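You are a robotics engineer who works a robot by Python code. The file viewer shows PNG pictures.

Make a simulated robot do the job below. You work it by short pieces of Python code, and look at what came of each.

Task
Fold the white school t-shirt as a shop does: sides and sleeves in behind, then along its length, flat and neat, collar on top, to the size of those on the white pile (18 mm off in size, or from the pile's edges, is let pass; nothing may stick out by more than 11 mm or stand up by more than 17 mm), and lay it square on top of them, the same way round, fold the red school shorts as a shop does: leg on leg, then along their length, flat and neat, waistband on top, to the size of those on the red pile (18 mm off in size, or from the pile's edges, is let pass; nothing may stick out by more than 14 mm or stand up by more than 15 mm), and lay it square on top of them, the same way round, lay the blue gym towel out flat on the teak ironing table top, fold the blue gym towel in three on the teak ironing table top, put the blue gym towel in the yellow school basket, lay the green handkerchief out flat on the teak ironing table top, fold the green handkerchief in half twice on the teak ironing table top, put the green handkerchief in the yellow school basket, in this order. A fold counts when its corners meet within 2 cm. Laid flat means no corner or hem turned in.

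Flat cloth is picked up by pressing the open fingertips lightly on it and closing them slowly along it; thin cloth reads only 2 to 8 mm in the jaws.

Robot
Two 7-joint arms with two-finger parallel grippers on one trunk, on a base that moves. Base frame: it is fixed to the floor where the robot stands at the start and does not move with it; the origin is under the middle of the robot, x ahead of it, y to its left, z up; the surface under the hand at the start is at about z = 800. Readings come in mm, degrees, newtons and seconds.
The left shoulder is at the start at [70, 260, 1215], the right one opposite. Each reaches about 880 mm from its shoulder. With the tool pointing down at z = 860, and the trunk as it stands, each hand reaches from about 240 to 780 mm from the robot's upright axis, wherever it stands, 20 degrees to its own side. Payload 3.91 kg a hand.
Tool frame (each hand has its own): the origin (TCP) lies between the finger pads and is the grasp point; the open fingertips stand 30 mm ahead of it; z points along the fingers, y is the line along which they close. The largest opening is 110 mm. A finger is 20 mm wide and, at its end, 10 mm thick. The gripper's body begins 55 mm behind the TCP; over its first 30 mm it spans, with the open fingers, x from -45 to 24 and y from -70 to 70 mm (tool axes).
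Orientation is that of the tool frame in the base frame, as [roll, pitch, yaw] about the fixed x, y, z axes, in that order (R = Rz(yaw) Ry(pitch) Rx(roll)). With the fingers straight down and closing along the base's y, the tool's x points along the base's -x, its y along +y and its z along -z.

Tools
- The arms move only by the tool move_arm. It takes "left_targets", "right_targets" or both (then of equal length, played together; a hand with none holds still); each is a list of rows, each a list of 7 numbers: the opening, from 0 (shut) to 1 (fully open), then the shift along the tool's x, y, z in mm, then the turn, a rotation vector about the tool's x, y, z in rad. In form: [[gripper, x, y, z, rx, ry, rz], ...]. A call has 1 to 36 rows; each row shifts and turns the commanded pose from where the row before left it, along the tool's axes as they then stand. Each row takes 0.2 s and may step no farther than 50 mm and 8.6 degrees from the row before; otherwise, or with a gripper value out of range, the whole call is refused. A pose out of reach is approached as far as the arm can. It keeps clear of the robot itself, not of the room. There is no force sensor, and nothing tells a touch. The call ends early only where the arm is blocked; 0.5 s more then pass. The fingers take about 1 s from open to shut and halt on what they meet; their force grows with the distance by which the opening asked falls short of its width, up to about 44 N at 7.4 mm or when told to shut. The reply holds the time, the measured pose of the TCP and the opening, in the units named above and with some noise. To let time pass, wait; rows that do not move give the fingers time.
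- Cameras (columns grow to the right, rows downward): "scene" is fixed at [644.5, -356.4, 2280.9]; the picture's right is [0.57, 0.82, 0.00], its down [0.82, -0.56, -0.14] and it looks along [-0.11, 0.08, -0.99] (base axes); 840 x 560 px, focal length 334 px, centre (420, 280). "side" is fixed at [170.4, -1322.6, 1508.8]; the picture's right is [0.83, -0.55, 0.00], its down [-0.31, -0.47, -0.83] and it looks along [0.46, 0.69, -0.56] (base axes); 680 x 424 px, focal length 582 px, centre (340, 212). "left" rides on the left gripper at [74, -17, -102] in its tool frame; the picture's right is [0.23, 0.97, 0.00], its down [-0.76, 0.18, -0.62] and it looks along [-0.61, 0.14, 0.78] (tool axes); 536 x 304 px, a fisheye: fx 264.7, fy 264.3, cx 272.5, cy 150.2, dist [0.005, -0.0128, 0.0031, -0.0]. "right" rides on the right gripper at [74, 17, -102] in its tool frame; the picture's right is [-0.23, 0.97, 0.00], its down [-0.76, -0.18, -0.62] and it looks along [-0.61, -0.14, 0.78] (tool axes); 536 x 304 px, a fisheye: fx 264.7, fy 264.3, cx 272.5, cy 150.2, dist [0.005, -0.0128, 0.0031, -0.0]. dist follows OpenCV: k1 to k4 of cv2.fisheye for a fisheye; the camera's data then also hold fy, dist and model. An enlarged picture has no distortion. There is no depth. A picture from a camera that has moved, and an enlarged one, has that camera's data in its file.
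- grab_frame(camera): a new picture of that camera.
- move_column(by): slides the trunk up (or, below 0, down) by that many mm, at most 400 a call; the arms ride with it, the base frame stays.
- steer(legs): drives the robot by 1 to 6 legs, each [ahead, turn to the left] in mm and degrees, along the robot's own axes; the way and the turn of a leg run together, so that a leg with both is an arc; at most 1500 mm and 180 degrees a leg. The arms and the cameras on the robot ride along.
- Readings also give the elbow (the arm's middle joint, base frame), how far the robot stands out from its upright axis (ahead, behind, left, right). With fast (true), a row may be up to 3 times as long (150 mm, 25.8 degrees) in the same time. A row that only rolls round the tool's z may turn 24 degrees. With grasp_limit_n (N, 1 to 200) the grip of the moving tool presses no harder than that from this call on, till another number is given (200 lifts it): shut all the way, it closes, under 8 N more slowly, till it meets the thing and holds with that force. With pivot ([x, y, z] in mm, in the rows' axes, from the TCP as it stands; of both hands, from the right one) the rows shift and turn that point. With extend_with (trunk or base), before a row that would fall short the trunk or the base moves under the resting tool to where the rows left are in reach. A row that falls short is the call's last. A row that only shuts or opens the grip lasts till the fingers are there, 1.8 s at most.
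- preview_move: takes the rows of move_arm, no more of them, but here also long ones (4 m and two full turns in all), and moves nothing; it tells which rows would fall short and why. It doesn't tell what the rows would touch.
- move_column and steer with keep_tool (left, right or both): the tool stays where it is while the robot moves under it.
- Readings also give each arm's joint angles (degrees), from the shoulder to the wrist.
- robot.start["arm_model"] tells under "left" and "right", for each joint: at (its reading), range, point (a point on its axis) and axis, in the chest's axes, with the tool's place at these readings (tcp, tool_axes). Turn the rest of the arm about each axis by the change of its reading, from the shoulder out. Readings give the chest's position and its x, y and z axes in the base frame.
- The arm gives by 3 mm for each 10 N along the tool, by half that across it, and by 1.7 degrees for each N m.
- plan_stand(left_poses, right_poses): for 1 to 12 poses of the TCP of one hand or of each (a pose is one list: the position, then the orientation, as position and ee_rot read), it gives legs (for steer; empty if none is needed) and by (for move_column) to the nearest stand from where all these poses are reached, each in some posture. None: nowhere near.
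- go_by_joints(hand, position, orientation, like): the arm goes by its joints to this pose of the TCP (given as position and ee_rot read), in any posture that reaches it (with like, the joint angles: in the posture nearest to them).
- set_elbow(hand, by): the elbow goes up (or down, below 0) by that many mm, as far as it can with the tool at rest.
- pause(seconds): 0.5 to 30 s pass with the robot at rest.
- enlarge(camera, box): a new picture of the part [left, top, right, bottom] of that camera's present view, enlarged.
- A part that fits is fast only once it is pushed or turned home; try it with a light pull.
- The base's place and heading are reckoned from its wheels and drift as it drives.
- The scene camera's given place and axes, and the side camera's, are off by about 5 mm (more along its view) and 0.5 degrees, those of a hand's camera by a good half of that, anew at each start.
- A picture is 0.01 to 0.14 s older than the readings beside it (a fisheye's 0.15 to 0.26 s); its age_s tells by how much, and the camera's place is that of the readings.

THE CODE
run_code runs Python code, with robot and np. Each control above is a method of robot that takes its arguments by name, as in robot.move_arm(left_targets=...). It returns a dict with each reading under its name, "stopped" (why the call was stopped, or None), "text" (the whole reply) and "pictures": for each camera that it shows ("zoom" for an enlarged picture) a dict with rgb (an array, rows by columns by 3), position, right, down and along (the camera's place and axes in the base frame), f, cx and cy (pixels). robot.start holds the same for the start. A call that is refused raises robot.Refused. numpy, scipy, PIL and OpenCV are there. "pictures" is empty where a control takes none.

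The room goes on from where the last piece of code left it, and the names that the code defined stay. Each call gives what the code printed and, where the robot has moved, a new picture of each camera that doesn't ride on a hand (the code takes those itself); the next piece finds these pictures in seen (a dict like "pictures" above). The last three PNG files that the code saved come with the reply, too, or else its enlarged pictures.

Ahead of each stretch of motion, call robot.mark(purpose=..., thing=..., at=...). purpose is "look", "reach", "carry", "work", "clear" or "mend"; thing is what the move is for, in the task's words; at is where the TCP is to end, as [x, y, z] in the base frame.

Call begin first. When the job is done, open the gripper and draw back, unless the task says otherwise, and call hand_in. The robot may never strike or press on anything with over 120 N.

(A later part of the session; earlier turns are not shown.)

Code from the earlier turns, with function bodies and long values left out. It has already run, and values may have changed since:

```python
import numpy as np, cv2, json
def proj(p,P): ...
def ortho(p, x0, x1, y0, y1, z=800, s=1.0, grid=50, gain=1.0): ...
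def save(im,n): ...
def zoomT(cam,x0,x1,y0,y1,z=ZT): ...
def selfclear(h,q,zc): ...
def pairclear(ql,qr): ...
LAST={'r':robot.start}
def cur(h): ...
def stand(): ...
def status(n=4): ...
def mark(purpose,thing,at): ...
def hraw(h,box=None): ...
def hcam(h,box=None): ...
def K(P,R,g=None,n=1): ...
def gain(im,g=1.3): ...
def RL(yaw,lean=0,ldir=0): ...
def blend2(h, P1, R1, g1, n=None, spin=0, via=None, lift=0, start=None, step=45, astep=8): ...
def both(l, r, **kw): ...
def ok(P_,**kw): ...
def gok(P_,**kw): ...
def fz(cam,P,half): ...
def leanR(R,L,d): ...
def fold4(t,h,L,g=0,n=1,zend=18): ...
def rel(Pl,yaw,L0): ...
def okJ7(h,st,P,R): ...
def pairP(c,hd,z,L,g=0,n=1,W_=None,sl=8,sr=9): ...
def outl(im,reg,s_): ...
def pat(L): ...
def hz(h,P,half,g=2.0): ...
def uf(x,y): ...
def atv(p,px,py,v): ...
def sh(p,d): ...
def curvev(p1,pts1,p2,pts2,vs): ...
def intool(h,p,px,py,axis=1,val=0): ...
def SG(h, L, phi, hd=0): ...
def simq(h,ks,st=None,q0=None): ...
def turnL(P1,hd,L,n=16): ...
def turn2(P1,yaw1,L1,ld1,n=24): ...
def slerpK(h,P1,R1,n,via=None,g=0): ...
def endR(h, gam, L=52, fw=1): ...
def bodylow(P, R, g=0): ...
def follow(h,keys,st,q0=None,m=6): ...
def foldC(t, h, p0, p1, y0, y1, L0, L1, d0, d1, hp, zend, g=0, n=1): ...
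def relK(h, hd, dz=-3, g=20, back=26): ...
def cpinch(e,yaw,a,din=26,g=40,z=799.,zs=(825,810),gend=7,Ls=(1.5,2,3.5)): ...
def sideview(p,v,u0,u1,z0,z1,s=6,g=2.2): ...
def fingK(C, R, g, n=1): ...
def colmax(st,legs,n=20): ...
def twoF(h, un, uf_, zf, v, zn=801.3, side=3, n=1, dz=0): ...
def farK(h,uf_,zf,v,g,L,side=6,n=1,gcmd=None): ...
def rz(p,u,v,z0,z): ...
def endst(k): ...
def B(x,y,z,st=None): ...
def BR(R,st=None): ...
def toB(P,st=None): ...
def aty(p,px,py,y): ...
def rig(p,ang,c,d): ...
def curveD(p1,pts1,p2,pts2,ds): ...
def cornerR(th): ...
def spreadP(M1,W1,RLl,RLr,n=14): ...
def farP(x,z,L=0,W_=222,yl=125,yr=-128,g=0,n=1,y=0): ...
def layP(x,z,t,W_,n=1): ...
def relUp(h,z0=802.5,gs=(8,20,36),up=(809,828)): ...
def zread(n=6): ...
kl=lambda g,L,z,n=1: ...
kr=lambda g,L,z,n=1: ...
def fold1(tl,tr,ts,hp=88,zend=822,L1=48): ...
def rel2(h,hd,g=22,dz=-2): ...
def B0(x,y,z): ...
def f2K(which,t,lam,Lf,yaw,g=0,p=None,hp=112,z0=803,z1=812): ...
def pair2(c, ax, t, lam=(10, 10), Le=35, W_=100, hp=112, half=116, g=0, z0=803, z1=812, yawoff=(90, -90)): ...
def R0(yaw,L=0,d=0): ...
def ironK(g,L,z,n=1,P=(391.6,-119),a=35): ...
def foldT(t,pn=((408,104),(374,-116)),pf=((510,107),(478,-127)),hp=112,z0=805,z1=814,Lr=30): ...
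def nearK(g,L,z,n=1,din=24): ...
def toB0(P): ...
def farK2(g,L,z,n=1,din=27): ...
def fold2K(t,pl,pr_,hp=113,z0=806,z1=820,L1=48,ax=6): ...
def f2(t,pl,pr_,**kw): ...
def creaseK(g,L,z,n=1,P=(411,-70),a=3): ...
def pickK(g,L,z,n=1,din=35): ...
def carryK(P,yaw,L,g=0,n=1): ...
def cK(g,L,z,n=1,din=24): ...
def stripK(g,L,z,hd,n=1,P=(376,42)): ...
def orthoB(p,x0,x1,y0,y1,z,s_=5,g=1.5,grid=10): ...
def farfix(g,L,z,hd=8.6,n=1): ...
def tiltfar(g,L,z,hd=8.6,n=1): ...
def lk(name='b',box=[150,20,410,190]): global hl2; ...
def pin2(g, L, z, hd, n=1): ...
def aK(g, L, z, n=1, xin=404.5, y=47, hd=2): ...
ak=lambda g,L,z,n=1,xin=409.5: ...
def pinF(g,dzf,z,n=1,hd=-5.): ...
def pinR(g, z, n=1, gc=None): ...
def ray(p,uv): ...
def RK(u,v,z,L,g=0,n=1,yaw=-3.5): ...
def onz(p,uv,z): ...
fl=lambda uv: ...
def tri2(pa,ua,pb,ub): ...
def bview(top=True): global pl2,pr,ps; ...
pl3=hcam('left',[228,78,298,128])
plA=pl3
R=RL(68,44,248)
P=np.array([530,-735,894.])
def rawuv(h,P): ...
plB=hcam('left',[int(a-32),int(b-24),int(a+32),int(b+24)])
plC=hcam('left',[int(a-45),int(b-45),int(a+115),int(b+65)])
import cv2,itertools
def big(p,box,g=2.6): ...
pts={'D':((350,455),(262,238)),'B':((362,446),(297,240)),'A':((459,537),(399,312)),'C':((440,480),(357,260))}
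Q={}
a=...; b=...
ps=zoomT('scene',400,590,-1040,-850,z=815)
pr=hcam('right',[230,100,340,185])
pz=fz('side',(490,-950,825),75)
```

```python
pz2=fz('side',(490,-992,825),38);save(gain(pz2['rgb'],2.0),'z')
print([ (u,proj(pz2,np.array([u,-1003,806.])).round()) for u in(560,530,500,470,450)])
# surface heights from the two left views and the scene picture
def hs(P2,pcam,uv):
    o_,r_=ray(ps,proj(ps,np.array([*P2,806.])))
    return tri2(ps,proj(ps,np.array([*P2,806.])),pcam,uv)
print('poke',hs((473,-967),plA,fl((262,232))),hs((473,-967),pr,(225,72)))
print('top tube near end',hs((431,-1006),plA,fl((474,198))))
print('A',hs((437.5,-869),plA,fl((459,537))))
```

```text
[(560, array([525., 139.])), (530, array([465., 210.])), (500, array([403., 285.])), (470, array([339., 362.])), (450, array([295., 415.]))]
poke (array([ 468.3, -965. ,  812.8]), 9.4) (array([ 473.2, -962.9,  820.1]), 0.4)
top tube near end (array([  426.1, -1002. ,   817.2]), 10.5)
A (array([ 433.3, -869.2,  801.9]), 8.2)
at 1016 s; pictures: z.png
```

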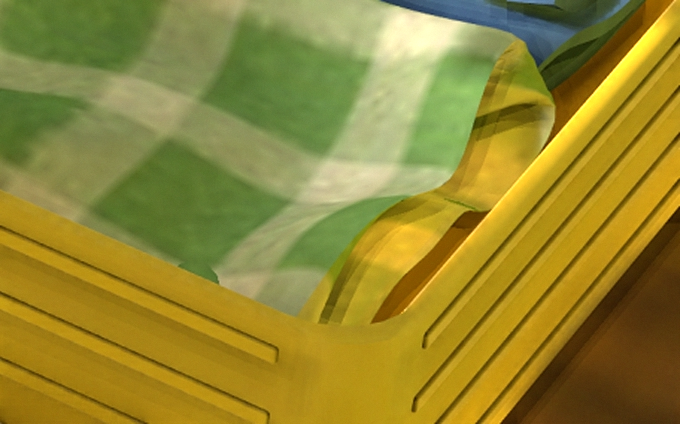

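```python
RE=RL(88,10,180)
def EK(u,v,z,g=3,n=1): return K(np.array([u,v,z])+np.array([-1,0,0])*(10+g/2)*np.cos(np.radians(10))+[0,0,(10+g/2)*np.sin(np.radians(10))],RE,g,n)
kE=EK(438,-859,842);Pe=kE[0]+30*kE[1][:,2]
P_=both(dict(P1=Pe,R1=RE,g1=3,via=(455,-835,905)),dict(P1=(540,-1120,965),R1=RL(-10),g1=70,via=(510,-1000,965)))
rl=simq('left',P_['left']+[EK(438,-860,804),EK(448,-869,804)]);rr=simq('right',P_['right'])
print(rl[-3:],rr[-1],all(a for a,b in rl+rr))
print([round(pairclear(np.radians(a[1]),np.radians(b[1]))) for a,b in zip(rl,rr)],ok(P_))
for k in P_['left']: print((k[0]+30*k[1][:,2]).round(),round(k[2]*110),np.round(bodylow(k[0],k[1])))
print(selfclear('left',np.radians(rl[-2][1]),stand()[3]))
```

```text
[(False, [67, -23, -85, 70, -84, -15, 98]), (False, [69, -23, -108, 62, -70, 10, 93]), (False, [69, -23, -108, 60, -71, 11, 91])] (True, [112, 59, -123, 94, -76, 10, -57]) False
[172, 145, 122, 130, 149, 186, 213] (False, 'left hand would fall short: row 5, 6, 7 (row 5: joint 2 at its end (1 is at the shoulder); short by 12.0 mm and 3.0 degrees; no clear posture reaches the last pose from here; it does with the tool turned by [-28.0, -9.0, 5.0] degrees about the base axes; with extend_with the robot looks for a place from which the rows are in reach)')
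[ 516. -754.  895.] 86 [956. 912.]
[ 496. -779.  895.] 72 [971. 914.]
[ 476. -804.  891.] 58 [974. 912.]
[ 458. -826.  882.] 45 [970. 905.]
[ 443. -843.  869.] 31 [962. 894.]
[ 433. -853.  855.] 17 [952. 882.]
[ 427. -859.  844.] 3 [945. 872.]
(np.float64(197.7829937291607), np.float64(36.330492046089375))
at 1016 s; pictures: scene, side
```

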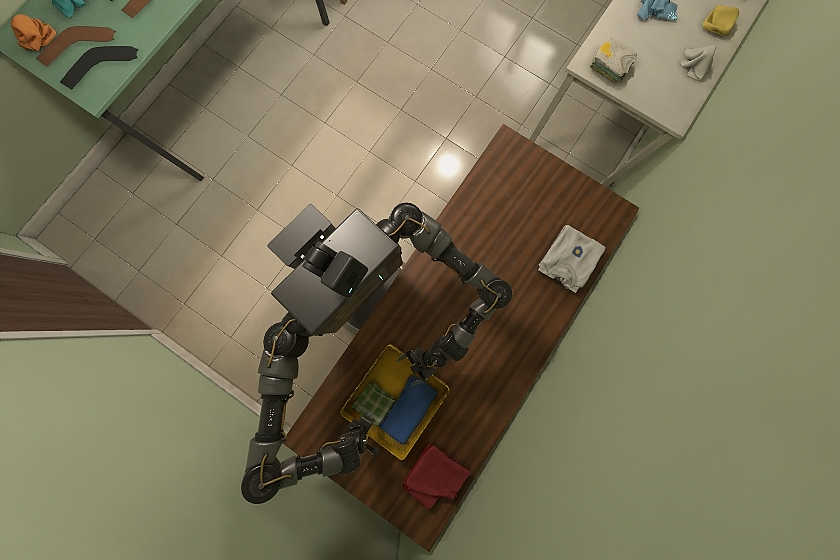

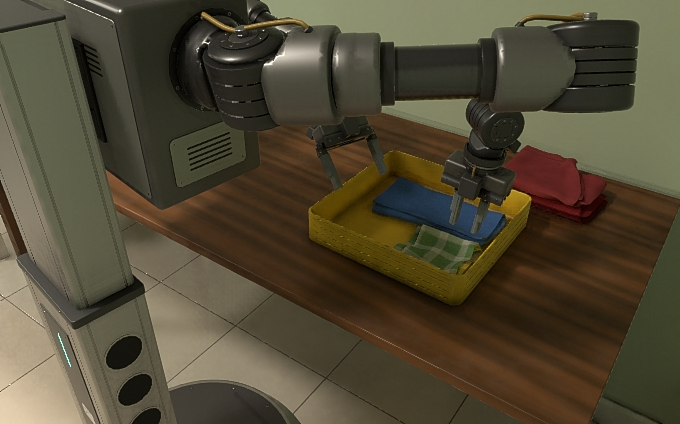

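```python
RE=leanR(RL(0,7,180),2,90)
def EK(u,v,z,g=3,n=1):
    # (u,v,z): the tip's lowest corner, on the +u, -v side
    xs=RE[:,0]*np.sign(RE[0,0]);ys=RE[:,1]*np.sign(-RE[1,1])
    return K(np.array([u,v,z])-xs*10-ys*(10+g/2),RE,g,n)
kE=EK(441,-868,845);Pe=kE[0]+30*kE[1][:,2]
ks=blend2('right',Pe,RE,3,via=(450,-885,900))+[EK(440,-868,826),EK(439.5,-868.5,817)]
rr=simq('right',ks+[EK(439.5,-869,804),EK(450,-878,804)]);ql=np.radians(LAST['r']['left_joint angles'])
print(rr[-1],all(a for a,b in rr),[round(pairclear(ql,np.radians(b[1]))) for b in rr],selfclear('right',np.radians(rr[-2][1]),stand()[3]))
for k in ks: print((k[0]+30*k[1][:,2]).round(),round(k[2]*110),np.round(bodylow(k[0],k[1])))
print(ok({'right':ks}))
```

```text
(True, [87, 38, -122, 123, -62, -13, -19]) True [163, 141, 116, 103, 90, 84, 81, 82, 76] (np.float64(200.00770214909858), np.float64(84.8715303984518))
[ 489. -949.  894.] 26 [1001.  922.]
[ 468. -916.  890.] 20 [998. 918.]
[ 450. -887.  878.] 15 [986. 907.]
[ 438. -867.  861.] 9 [970. 890.]
[ 431. -857.  847.] 3 [955. 875.]
[ 430. -857.  828.] 3 [936. 856.]
[ 430. -857.  819.] 3 [927. 847.]
(True, 'every row is in reach')
at 1016 s; pictures: scene, side
```

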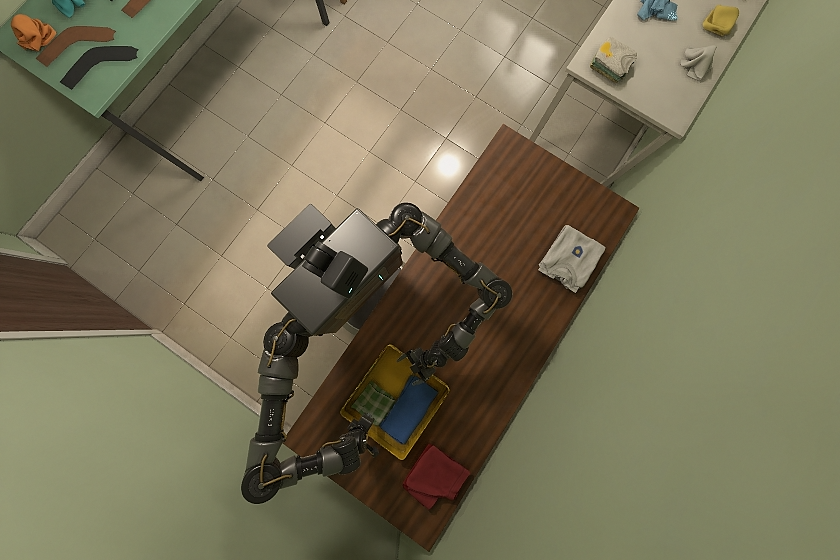

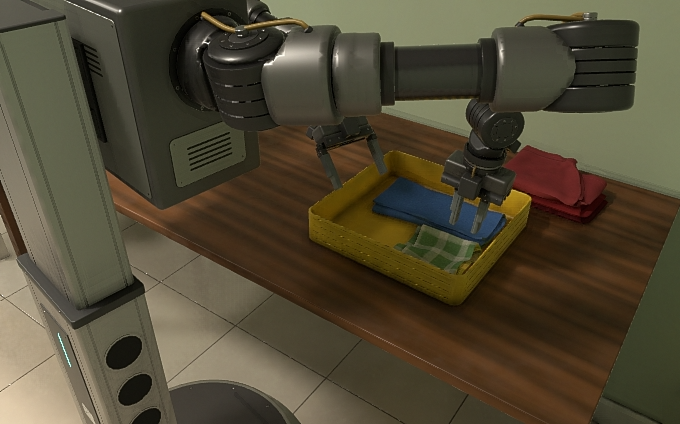

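```python
mark('reach','green handkerchief',ks[-1][0])
gok({'right':ks})
status()
def cview():
    global plB,pr
    a,b=rawuv('left',(448,-866,815))
    plB=hcam('left',[int(a-32),int(b-24),int(a+32),int(b+24)]);save(gain(plB['rgb'][::-1,::-1].copy(),2.6),'l3')
    pr=hcam('right',[205,85,335,185]);save(gain(pr['rgb'],2.2),'r')
cview()
save(ortho(pr,400,500,-920,-820,z=806,s=7,grid=10,gain=2.2),'o')
kk=EK(439.5,-868.5,817);tp=kk[0]+30*kk[1][:,2]
print([ (535-proj(plB,tp+np.array([a,b,0.]))).round() for a,b in((10,11.5),(10,-11.5),(-10,11.5))])
```

```text
left tcp [ 538.3 -717.4  914.5] err [ 0.5 -1.7 -1.1] rerr 0.3 gap 100.4 q [  77   12 -102   99  -36   -1   69] elb [ 617. -318. 1163.]
right tcp [ 432.6 -857.6  847. ] err [-0.7  0.5 -1.4] rerr 0.2 gap 2.0 q [  87   37 -121  126  -64  -14  -15] elb [  433. -1073.  1215.]
t 1018.2 stand [ 137.7 -547.5   -9.7 1250.4]
[array([365., 275.]), array([307., 207.]), array([491., 282.])]
at 1018 s; pictures: scene, side, l3.png, r.png, o.png
```

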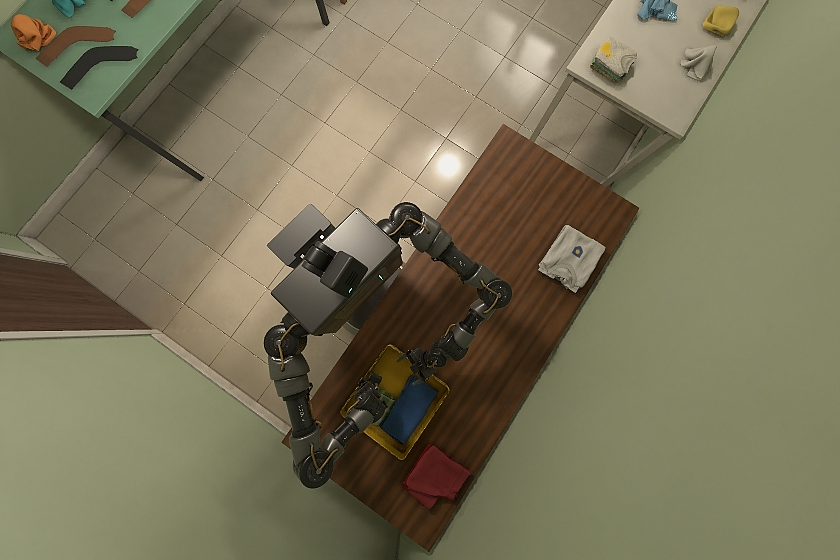

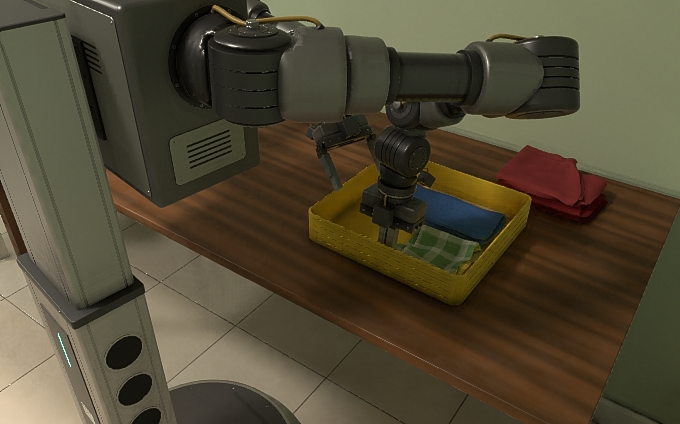

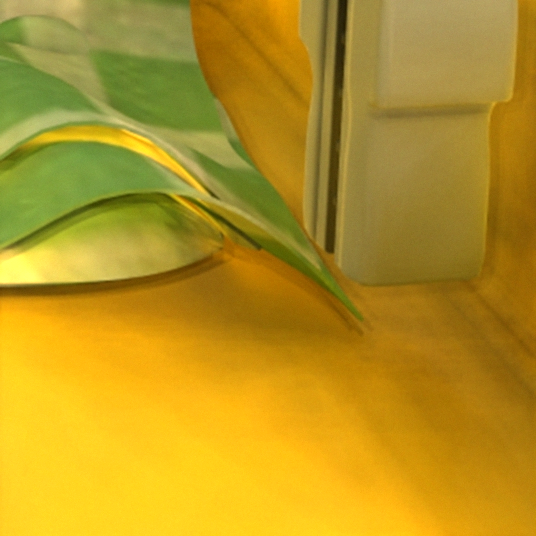

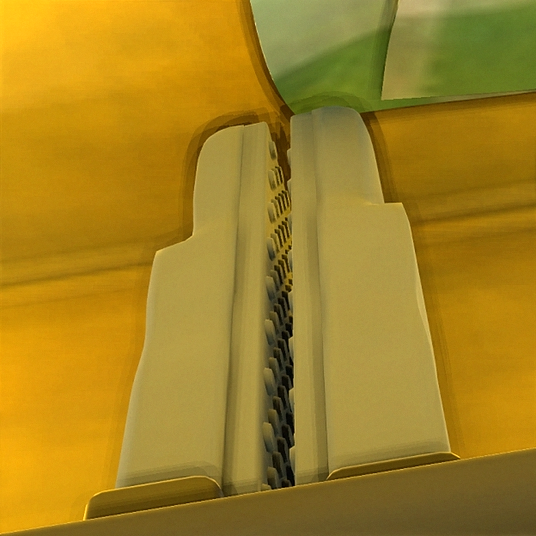

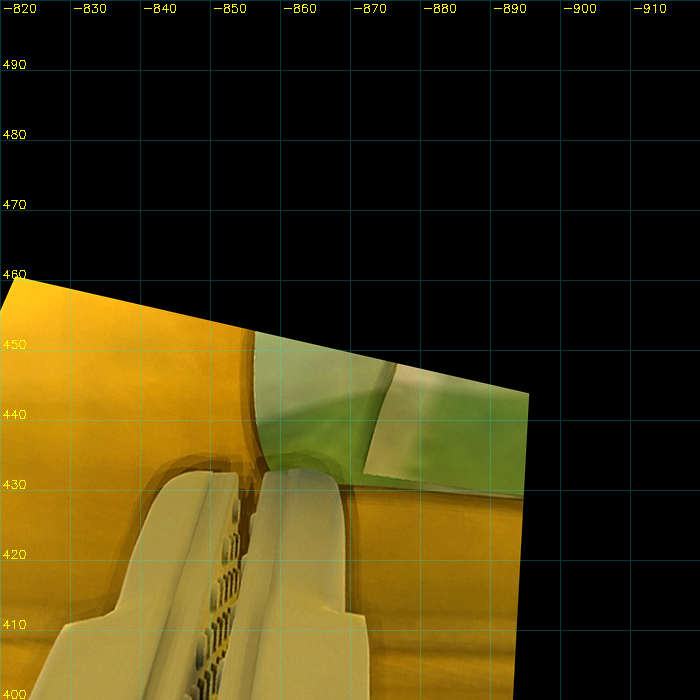

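```python
mark('work','green handkerchief',EK(449,-877,804)[0])
gok({'right':[EK(439,-868.5,809),EK(439,-868.5,803.5,n=2),EK(442.5,-871.5,803.5),EK(446,-874.5,803.5),EK(449,-877.5,803.5,n=2)]})
status()
cview()
pr=hcam('right',[190,30,360,160]);save(ortho(pr,400,510,-930,-820,z=806,s=6,grid=10,gain=2.2),'o')
```

```text
left tcp [ 538.2 -717.2  914.5] err [ 0.3 -1.5 -1.1] rerr 0.3 gap 100.4 q [  77   12 -102   99  -36   -1   69] elb [ 617. -318. 1163.]
right tcp [ 442.5 -867.7  837.1] err [-0.2 -0.6  2.2] rerr 0.2 gap 1.9 q [  86   38 -121  122  -63  -13  -20] elb [  432. -1079.  1210.]
t 1020.0 stand [ 137.5 -547.2   -9.7 1250.4]
at 1020 s; pictures: scene, side, l3.png, r.png, o.png
```

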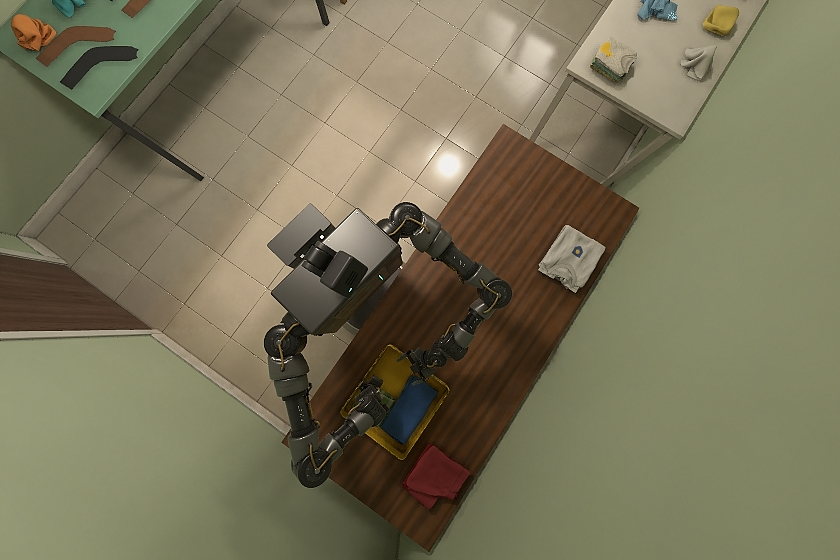

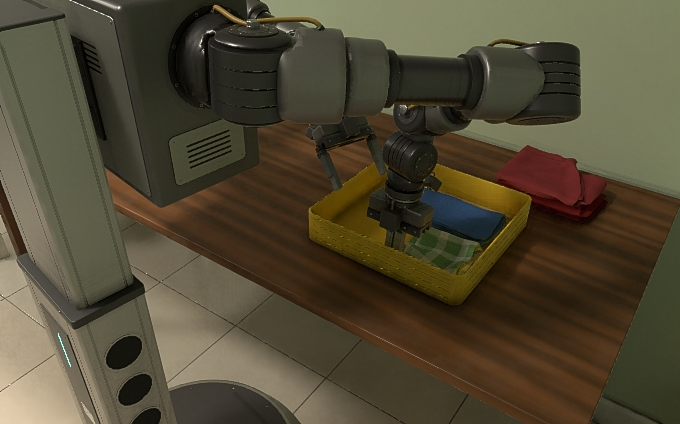

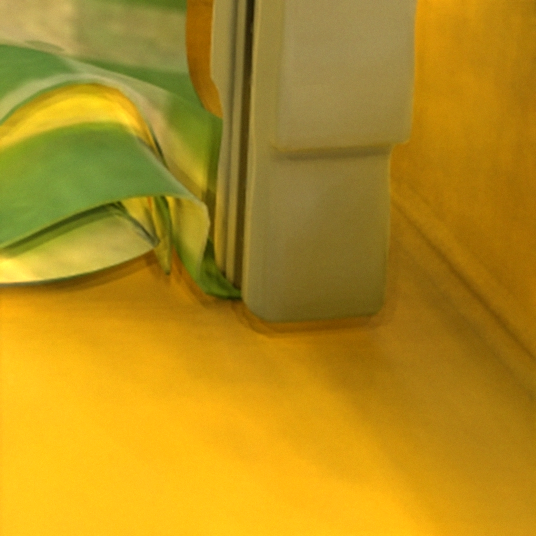

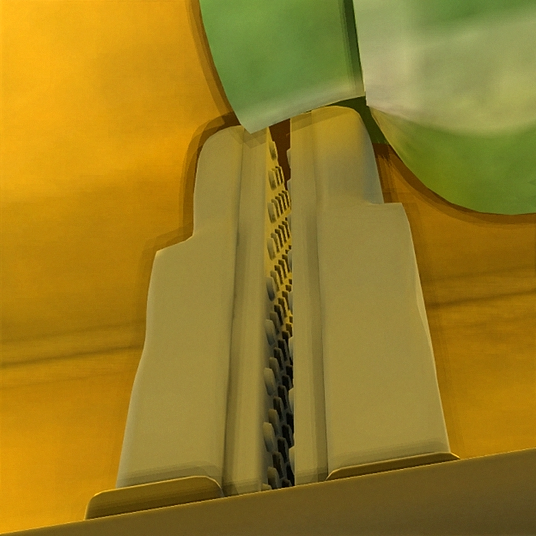

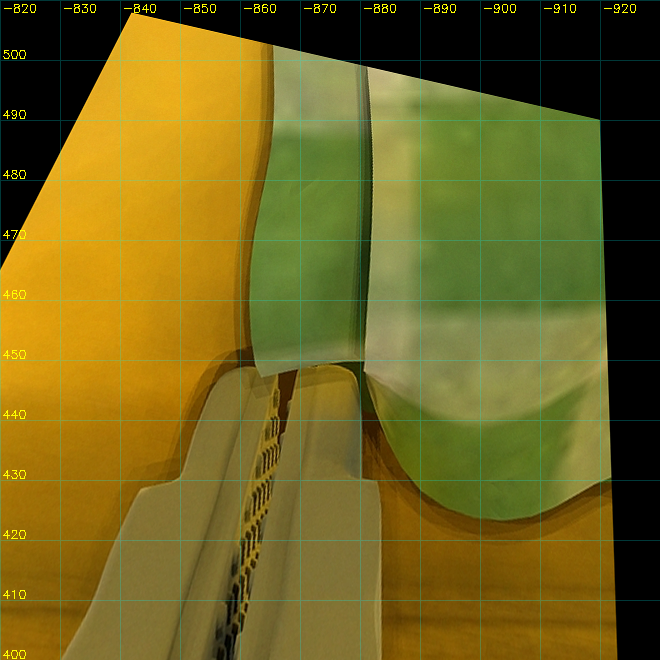

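```python
mark('clear','green handkerchief',EK(446,-872,865)[0])
gok({'right':[EK(448.5,-877,809),EK(445,-874,822),EK(441,-872,845),EK(440,-874,866)]})
cview()
pr=hcam('right',[200,50,340,160]);save(ortho(pr,400,510,-930,-820,z=806,s=6,grid=10,gain=2.2),'o');save(gain(pr['rgb'],2.2),'r')
```

```text
at 1021 s; pictures: scene, side, l3.png, o.png, r.png
```

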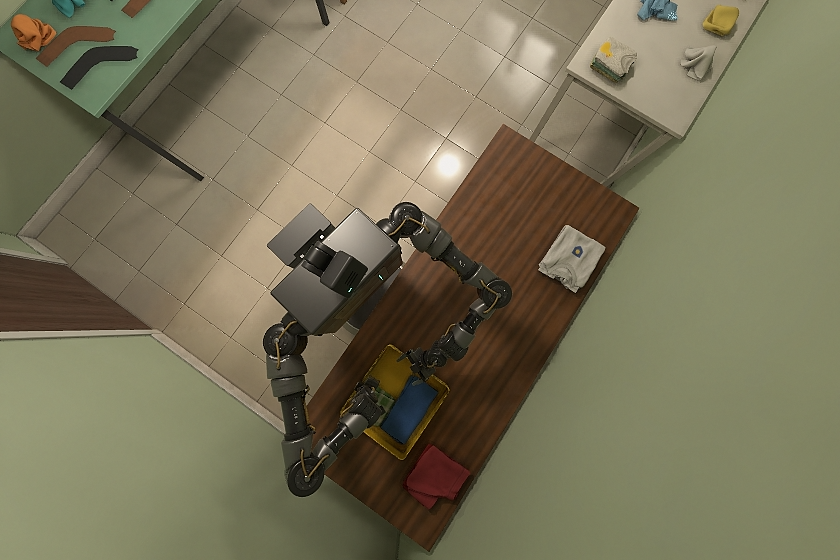

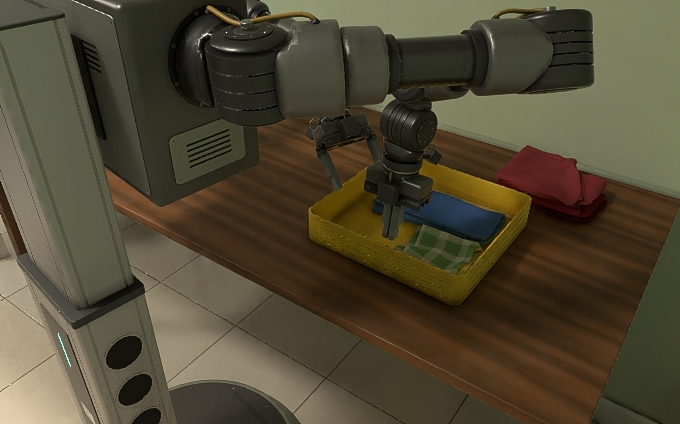

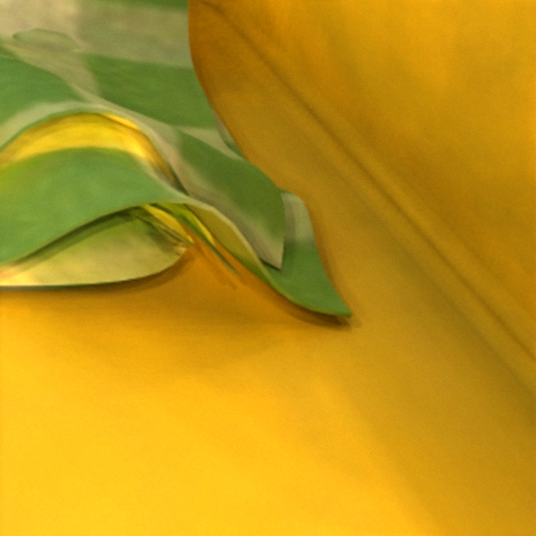

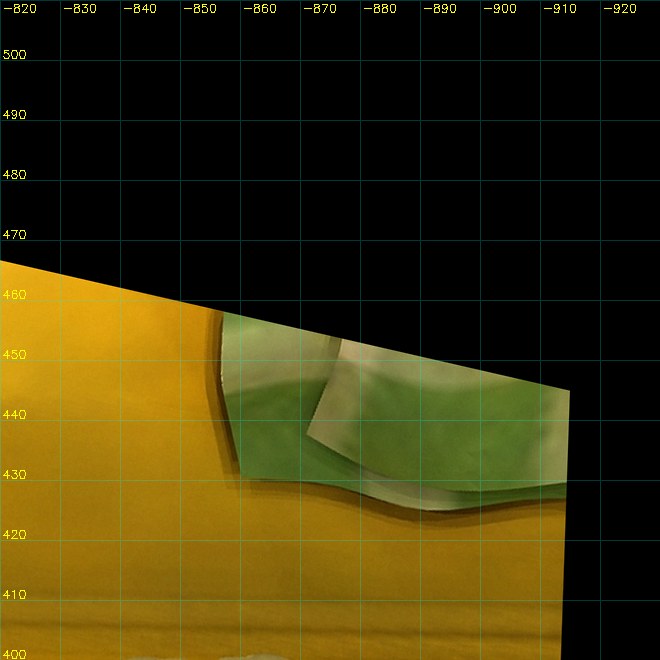

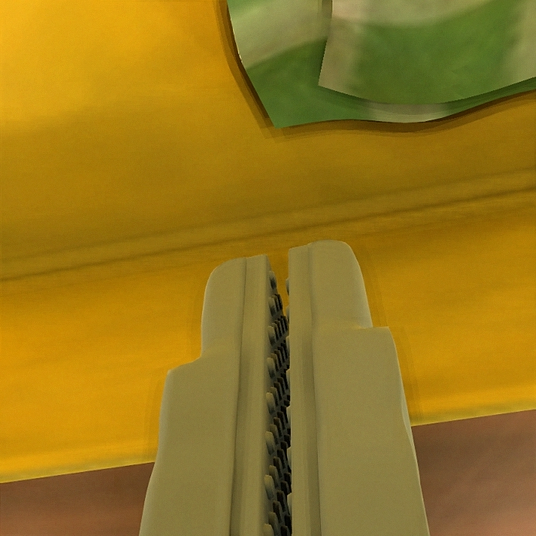

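```python
def onv(p,uv,v):
    o_,r_=ray(p,uv);return (o_+r_*(v-o_[1])/r_[1]).round(1)
a,b=rawuv('left',(470,-866,815))
plC=hcam('left',[int(a-42),int(b-30),int(a+42),int(b+30)]);save(gain(plC['rgb'][::-1,::-1].copy(),2.6),'l3')
print('A edge',[onv(plB,fl(uv),-861) for uv in[(350,316),(300,305),(260,268),(220,222),(190,205),(150,203),(100,218),(50,245),(0,265)]])
print('C edge',[onv(plB,fl(uv),v) for uv,v in[((279,268),-873),((185,195),-878),((140,130),-881),((100,113),-882),((50,118),-882),((0,148),-881)]])
print('D',[onz(plB,fl(uv),805) for uv in[(188,250),(170,268),(120,282),(60,287),(0,287)]],'B',[onz(plB,fl((240,278)),z) for z in(805,808,811)])
pr=hcam('right',[190,0,380,150]);save(ortho(pr,410,540,-960,-830,z=815,s=5,grid=10,gain=2.2),'o')
```

```text
A edge [array([ 432.5, -861. ,  804.9]), array([ 441. , -861. ,  806.3]), array([ 448.5, -861. ,  811.9]), array([ 456.2, -861. ,  818.8]), array([ 461.4, -861. ,  821.2]), array([ 467.6, -861. ,  821.1]), array([ 474.9, -861. ,  818.3]), array([ 481.8, -861. ,  813.7]), array([ 488.9, -861. ,  810.2])]
C edge [array([ 440. , -873. ,  806.5]), array([ 455.7, -878. ,  815.6]), array([ 463.9, -881. ,  824.6]), array([ 470.5, -882. ,  826.5]), array([ 478.5, -882. ,  825.1]), array([ 486. , -881. ,  820.1])]
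D [array([ 452., -881.,  805.]), array([ 458., -874.,  805.]), array([ 467., -868.,  805.]), array([ 478., -866.,  805.]), array([ 487., -865.,  805.])] B [array([ 447., -872.,  805.]), array([ 449., -866.,  808.]), array([ 452., -859.,  811.])]
at 1021 s; pictures: l3.png, o.png
```

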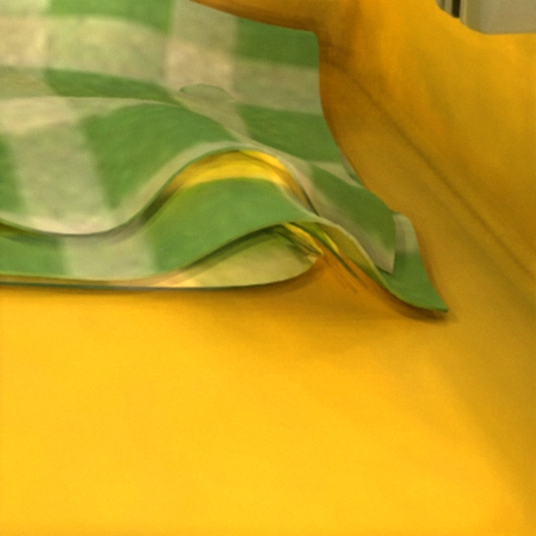

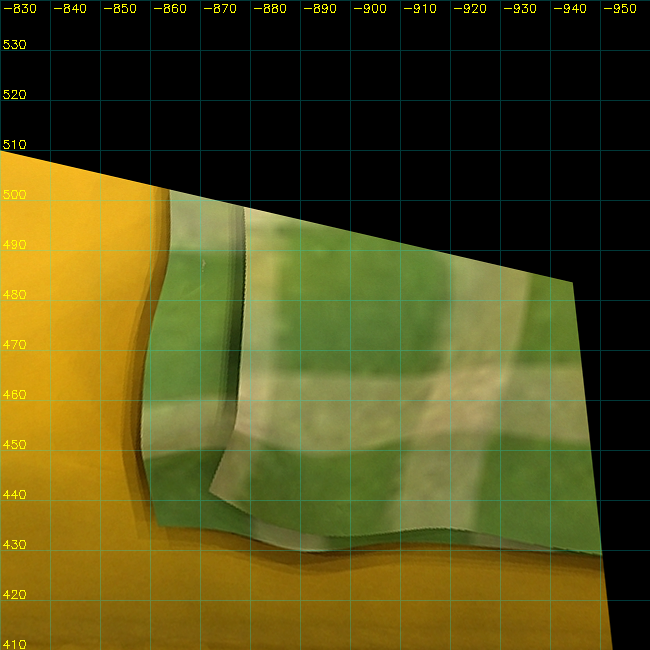

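```python
PFr=np.array([490.,-868.])
def AK(g,zn,zf,n=1,gc=None,du=0,dv=0):
    L=np.degrees(np.arcsin(np.clip((zf-zn)/(g+10),-.12,.12)))
    return K((PFr[0]+du-g/2,PFr[1]+dv,(zn+zf)/2),RL(-90,L,0),g if gc is None else gc,n)
k=AK(48,840,843);print(k[1][:,1])
ks=blend2('right',k[0]+30*k[1][:,2],k[1],48,via=(455,-866,878),astep=8.4)+[AK(48,828,831)]
rr=simq('right',ks+[AK(48,804,807),AK(4,845,845)]);print(rr[-2:],all(a for a,b in rr),[round(pairclear(ql,np.radians(b[1]))) for b in rr])
for k in ks: print((k[0]+30*k[1][:,2]).round(),round(k[2]*110),np.round(bodylow(k[0],k[1])))
print(ok({'right':ks}))
```

```text
[-1.   -0.   -0.05]
[(True, [84, 39, -121, 124, -62, -25, 71]), (True, [90, 37, -119, 123, -65, -15, 73])] True [96, 91, 84, 81, 77, 73, 73, 75, 77, 77, 80, 84, 81, 82, 78]
[ 433. -863.  869.] 7 [979. 897.]
[ 436. -863.  869.] 10 [981. 898.]
[ 440. -864.  870.] 14 [982. 899.]
[ 444. -864.  870.] 18 [982. 899.]
[ 448. -865.  868.] 22 [981. 898.]
[ 452. -866.  866.] 26 [979. 896.]
[ 455. -866.  863.] 29 [977. 893.]
[ 458. -867.  859.] 33 [974. 889.]
[ 461. -867.  854.] 37 [968. 884.]
[ 463. -867.  850.] 40 [963. 879.]
[ 465. -868.  845.] 44 [957. 875.]
[ 466. -868.  842.] 48 [953. 871.]
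[ 466. -868.  830.] 48 [941. 859.]
(True, 'every row is in reach')
at 1021 s; pictures: scene, side
```

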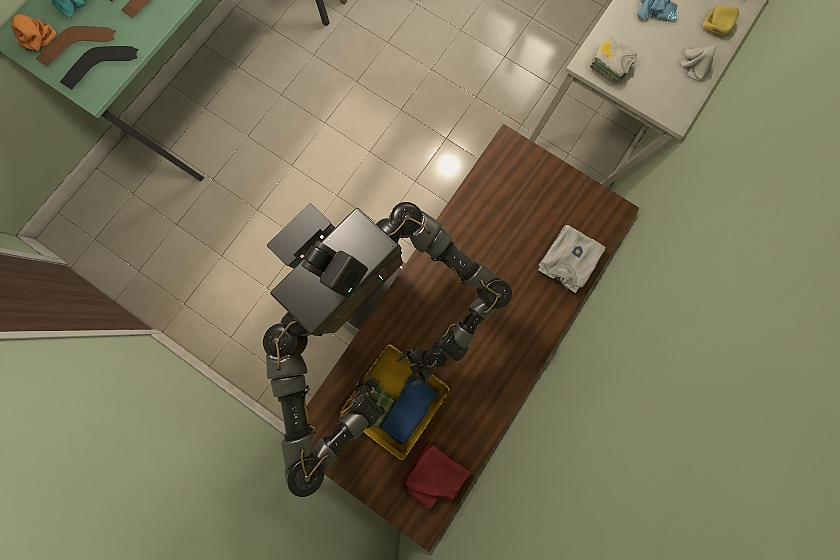

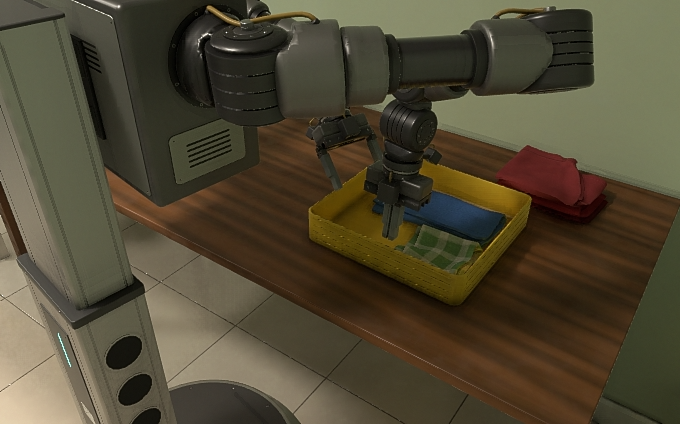

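```python
mark('mend','green handkerchief',AK(48,805,808)[0])
gok({'right':ks+[AK(48,814,817),AK(48,804.8,808,2)]})
status()
def cview(P=(465,-868,820),w=42):
    global plC,pr
    a,b=rawuv('left',P)
    plC=hcam('left',[int(a-w),int(b-w*.72),int(a+w),int(b+w*.72)]);save(gain(plC['rgb'][::-1,::-1].copy(),2.6),'l3')
    pr=hcam('right',[185,50,365,185]);save(gain(pr['rgb'],2.2),'r')
cview()
```

```text
left tcp [ 538.4 -717.5  914.6] err [ 0.6 -1.8 -1. ] rerr 0.3 gap 100.4 q [  78   12 -103   99  -35    0   70] elb [ 620. -318. 1165.]
right tcp [ 464.  -868.4  838.5] err [-0.4 -0.4  2.1] rerr 0.2 gap 48.0 q [  85   38 -121  125  -62  -25   72] elb [  431. -1080.  1210.]
t 1027.2 stand [ 137.3 -547.1   -9.7 1249.6]
at 1027 s; pictures: scene, side, l3.png, r.png
```

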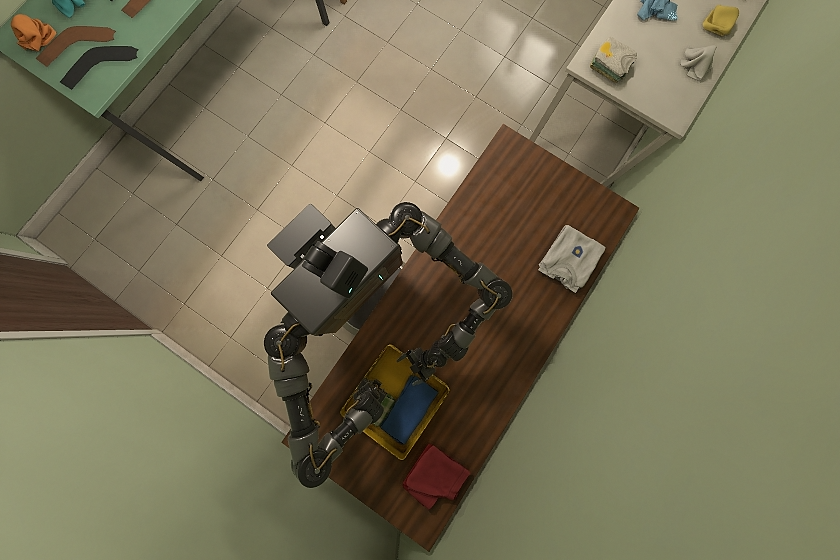

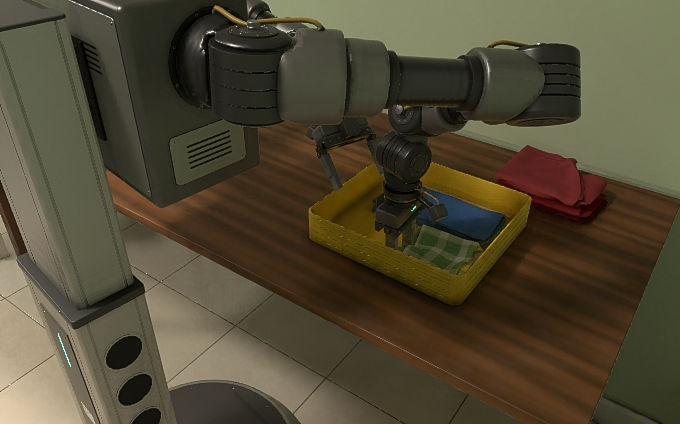

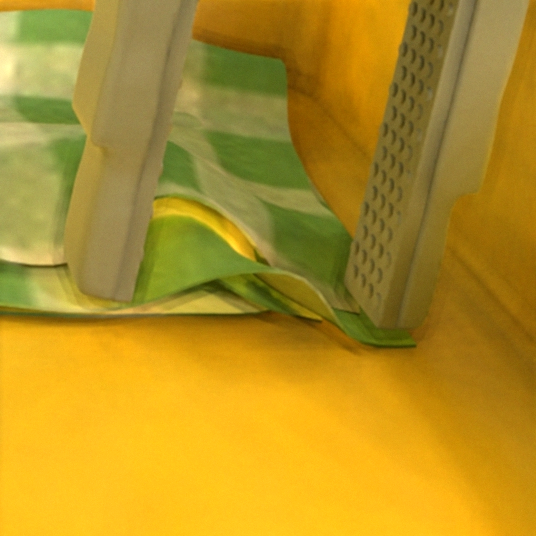

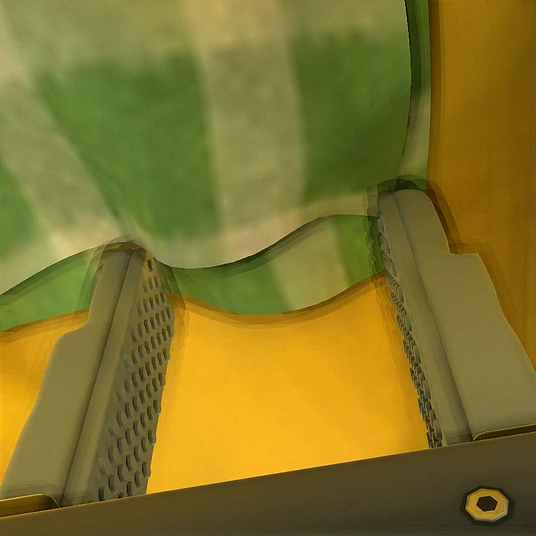

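```python
a,b=rawuv('left',(450,-868,810))
plD=hcam('left',[int(a-25),int(b-18),int(a+25),int(b+18)]);save(gain(plD['rgb'][::-1,::-1].copy(),2.6),'l3')
print([onz(plC,fl(uv),805) for uv in[(0,312),(100,317),(200,314),(272,311),(322,320),(415,347)]])
save(ortho(plC,415,510,-920,-840,z=805,s=7,grid=10,gain=2.6),'o')
```

```text
[array([ 514., -864.,  805.]), array([ 495., -864.,  805.]), array([ 475., -867.,  805.]), array([ 459., -870.,  805.]), array([ 450., -867.,  805.]), array([ 434., -858.,  805.])]
at 1027 s; pictures: l3.png, o.png
```

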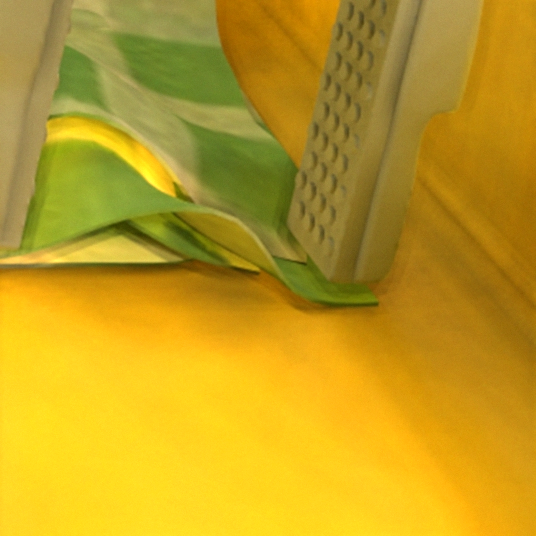

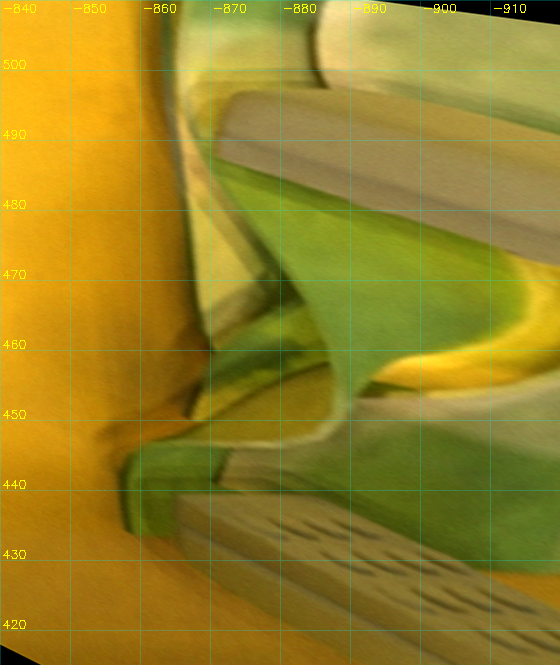

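```python
gok({'right':[AK(41,804.8,807.5),AK(34,806.5,808),AK(26,808,808.5),AK(18,808.5,808.5),AK(10,808.5,808.5),AK(4,808.5,808.5,1,0),AK(4,808.5,808.5,2,0),AK(4,818,818,1,0),AK(4,830,830,1,0,du=-2),AK(4,838,838,1,0,du=-4,dv=-2)]})
status()
cview((462,-870,820))
```

```text
left tcp [ 538.6 -717.5  914.5] err [ 0.8 -1.8 -1.1] rerr 0.3 gap 100.4 q [  78   12 -103   99  -35    0   70] elb [ 620. -318. 1165.]
right tcp [ 484.  -871.3  870.3] err [-0.  -1.3  2.3] rerr 0.4 gap 4.5 q [  91   38 -120  124  -65  -16   73] elb [  439. -1075.  1239.]
t 1029.8 stand [ 137.4 -547.3   -9.7 1249.9]
at 1030 s; pictures: scene, side, l3.png, r.png
```

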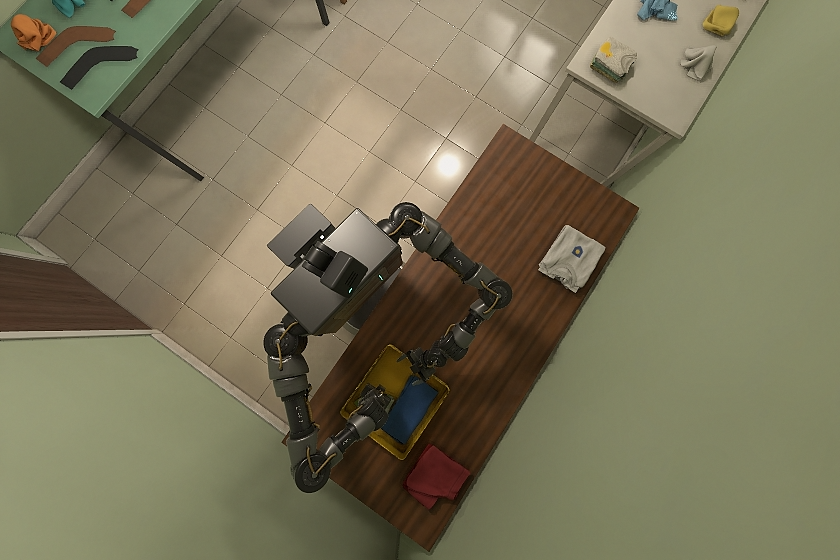

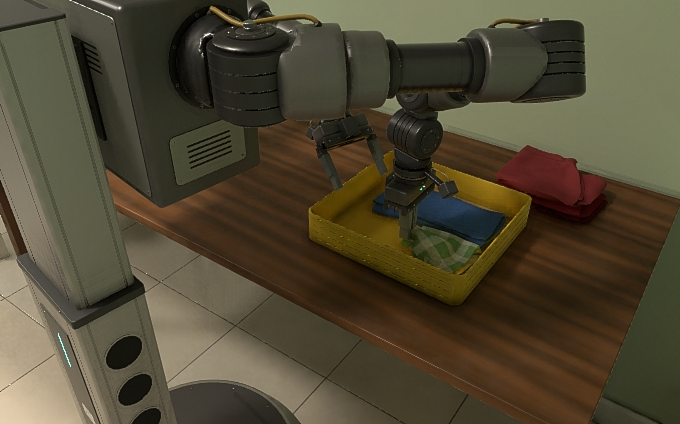

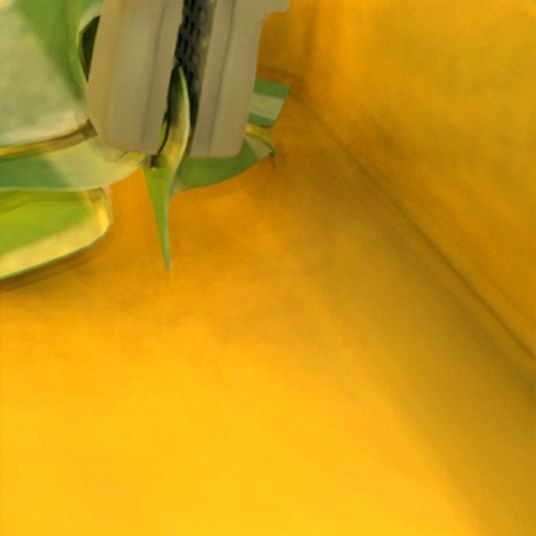

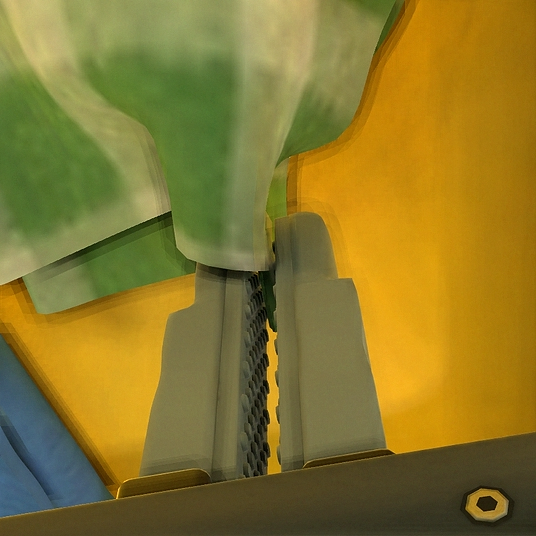

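```python
a,b=rawuv('left',(505,-872,830))
plC=hcam('left',[int(a-62),int(b-45),int(a+62),int(b+45)]);save(gain(plC['rgb'][::-1,::-1].copy(),2.4),'l2')
a,b=rawuv('left',(486,-872,834))
plD=hcam('left',[int(a-26),int(b-24),int(a+26),int(b+24)]);save(gain(plD['rgb'][::-1,::-1].copy(),2.6),'l3')
pz=fz('side',(490,-920,835),70);save(gain(pz['rgb'],1.8),'z')
```

```text
at 1030 s; pictures: l2.png, l3.png, z.png
```

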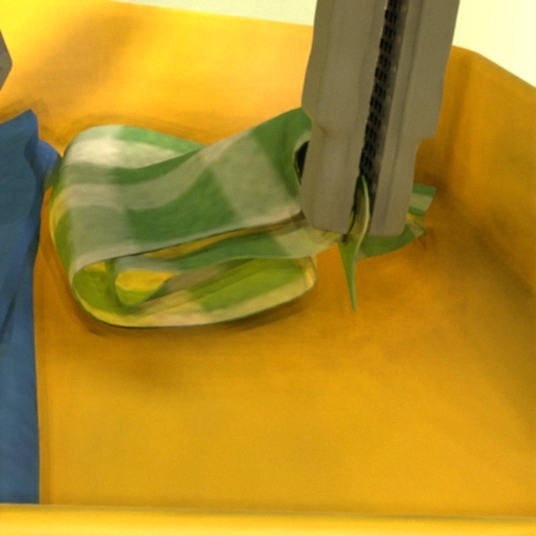

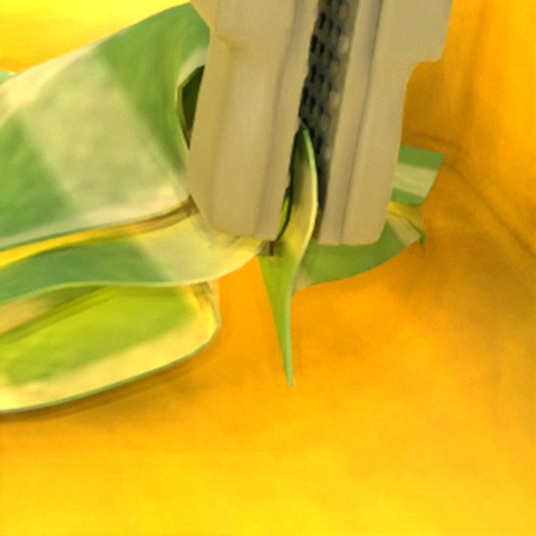

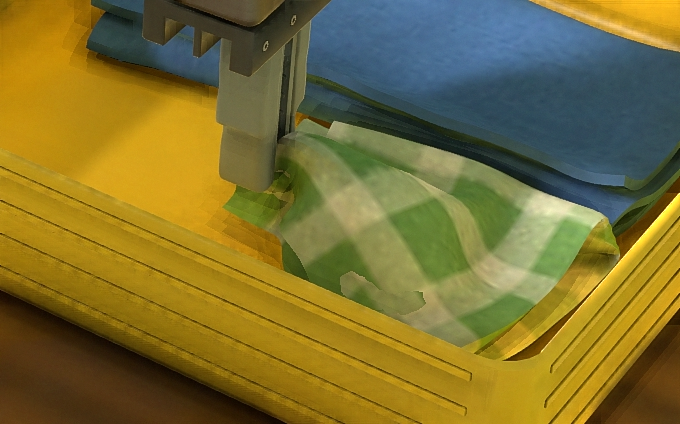

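```python
gok({'right':[AK(9,838,838,1,du=-4,dv=-2),AK(13,838,838,2,du=-4,dv=-2)]})
status()
def eview(P=(485,-872,825),w=62):
    global plC,pr
    a,b=rawuv('left',P)
    plC=hcam('left',[int(a-w),int(b-w*.72),int(a+w),int(b+w*.72)]);save(gain(plC['rgb'][::-1,::-1].copy(),2.4),'l2')
    pr=hcam('right',[175,30,385,185]);save(gain(pr['rgb'],2.1),'r')
eview((490,-872,825),52)
```

```text
left tcp [ 538.4 -717.5  914.5] err [ 0.6 -1.8 -1.1] rerr 0.3 gap 100.4 q [  78   12 -103   99  -35    0   70] elb [ 620. -318. 1165.]
right tcp [ 479.4 -870.5  868.5] err [-0.1 -0.5  0.5] rerr 0.4 gap 12.5 q [  90   38 -120  124  -65  -16   73] elb [  437. -1074.  1234.]
t 1030.8 stand [ 137.3 -547.1   -9.7 1249.8]
at 1031 s; pictures: scene, side, l2.png, r.png
```

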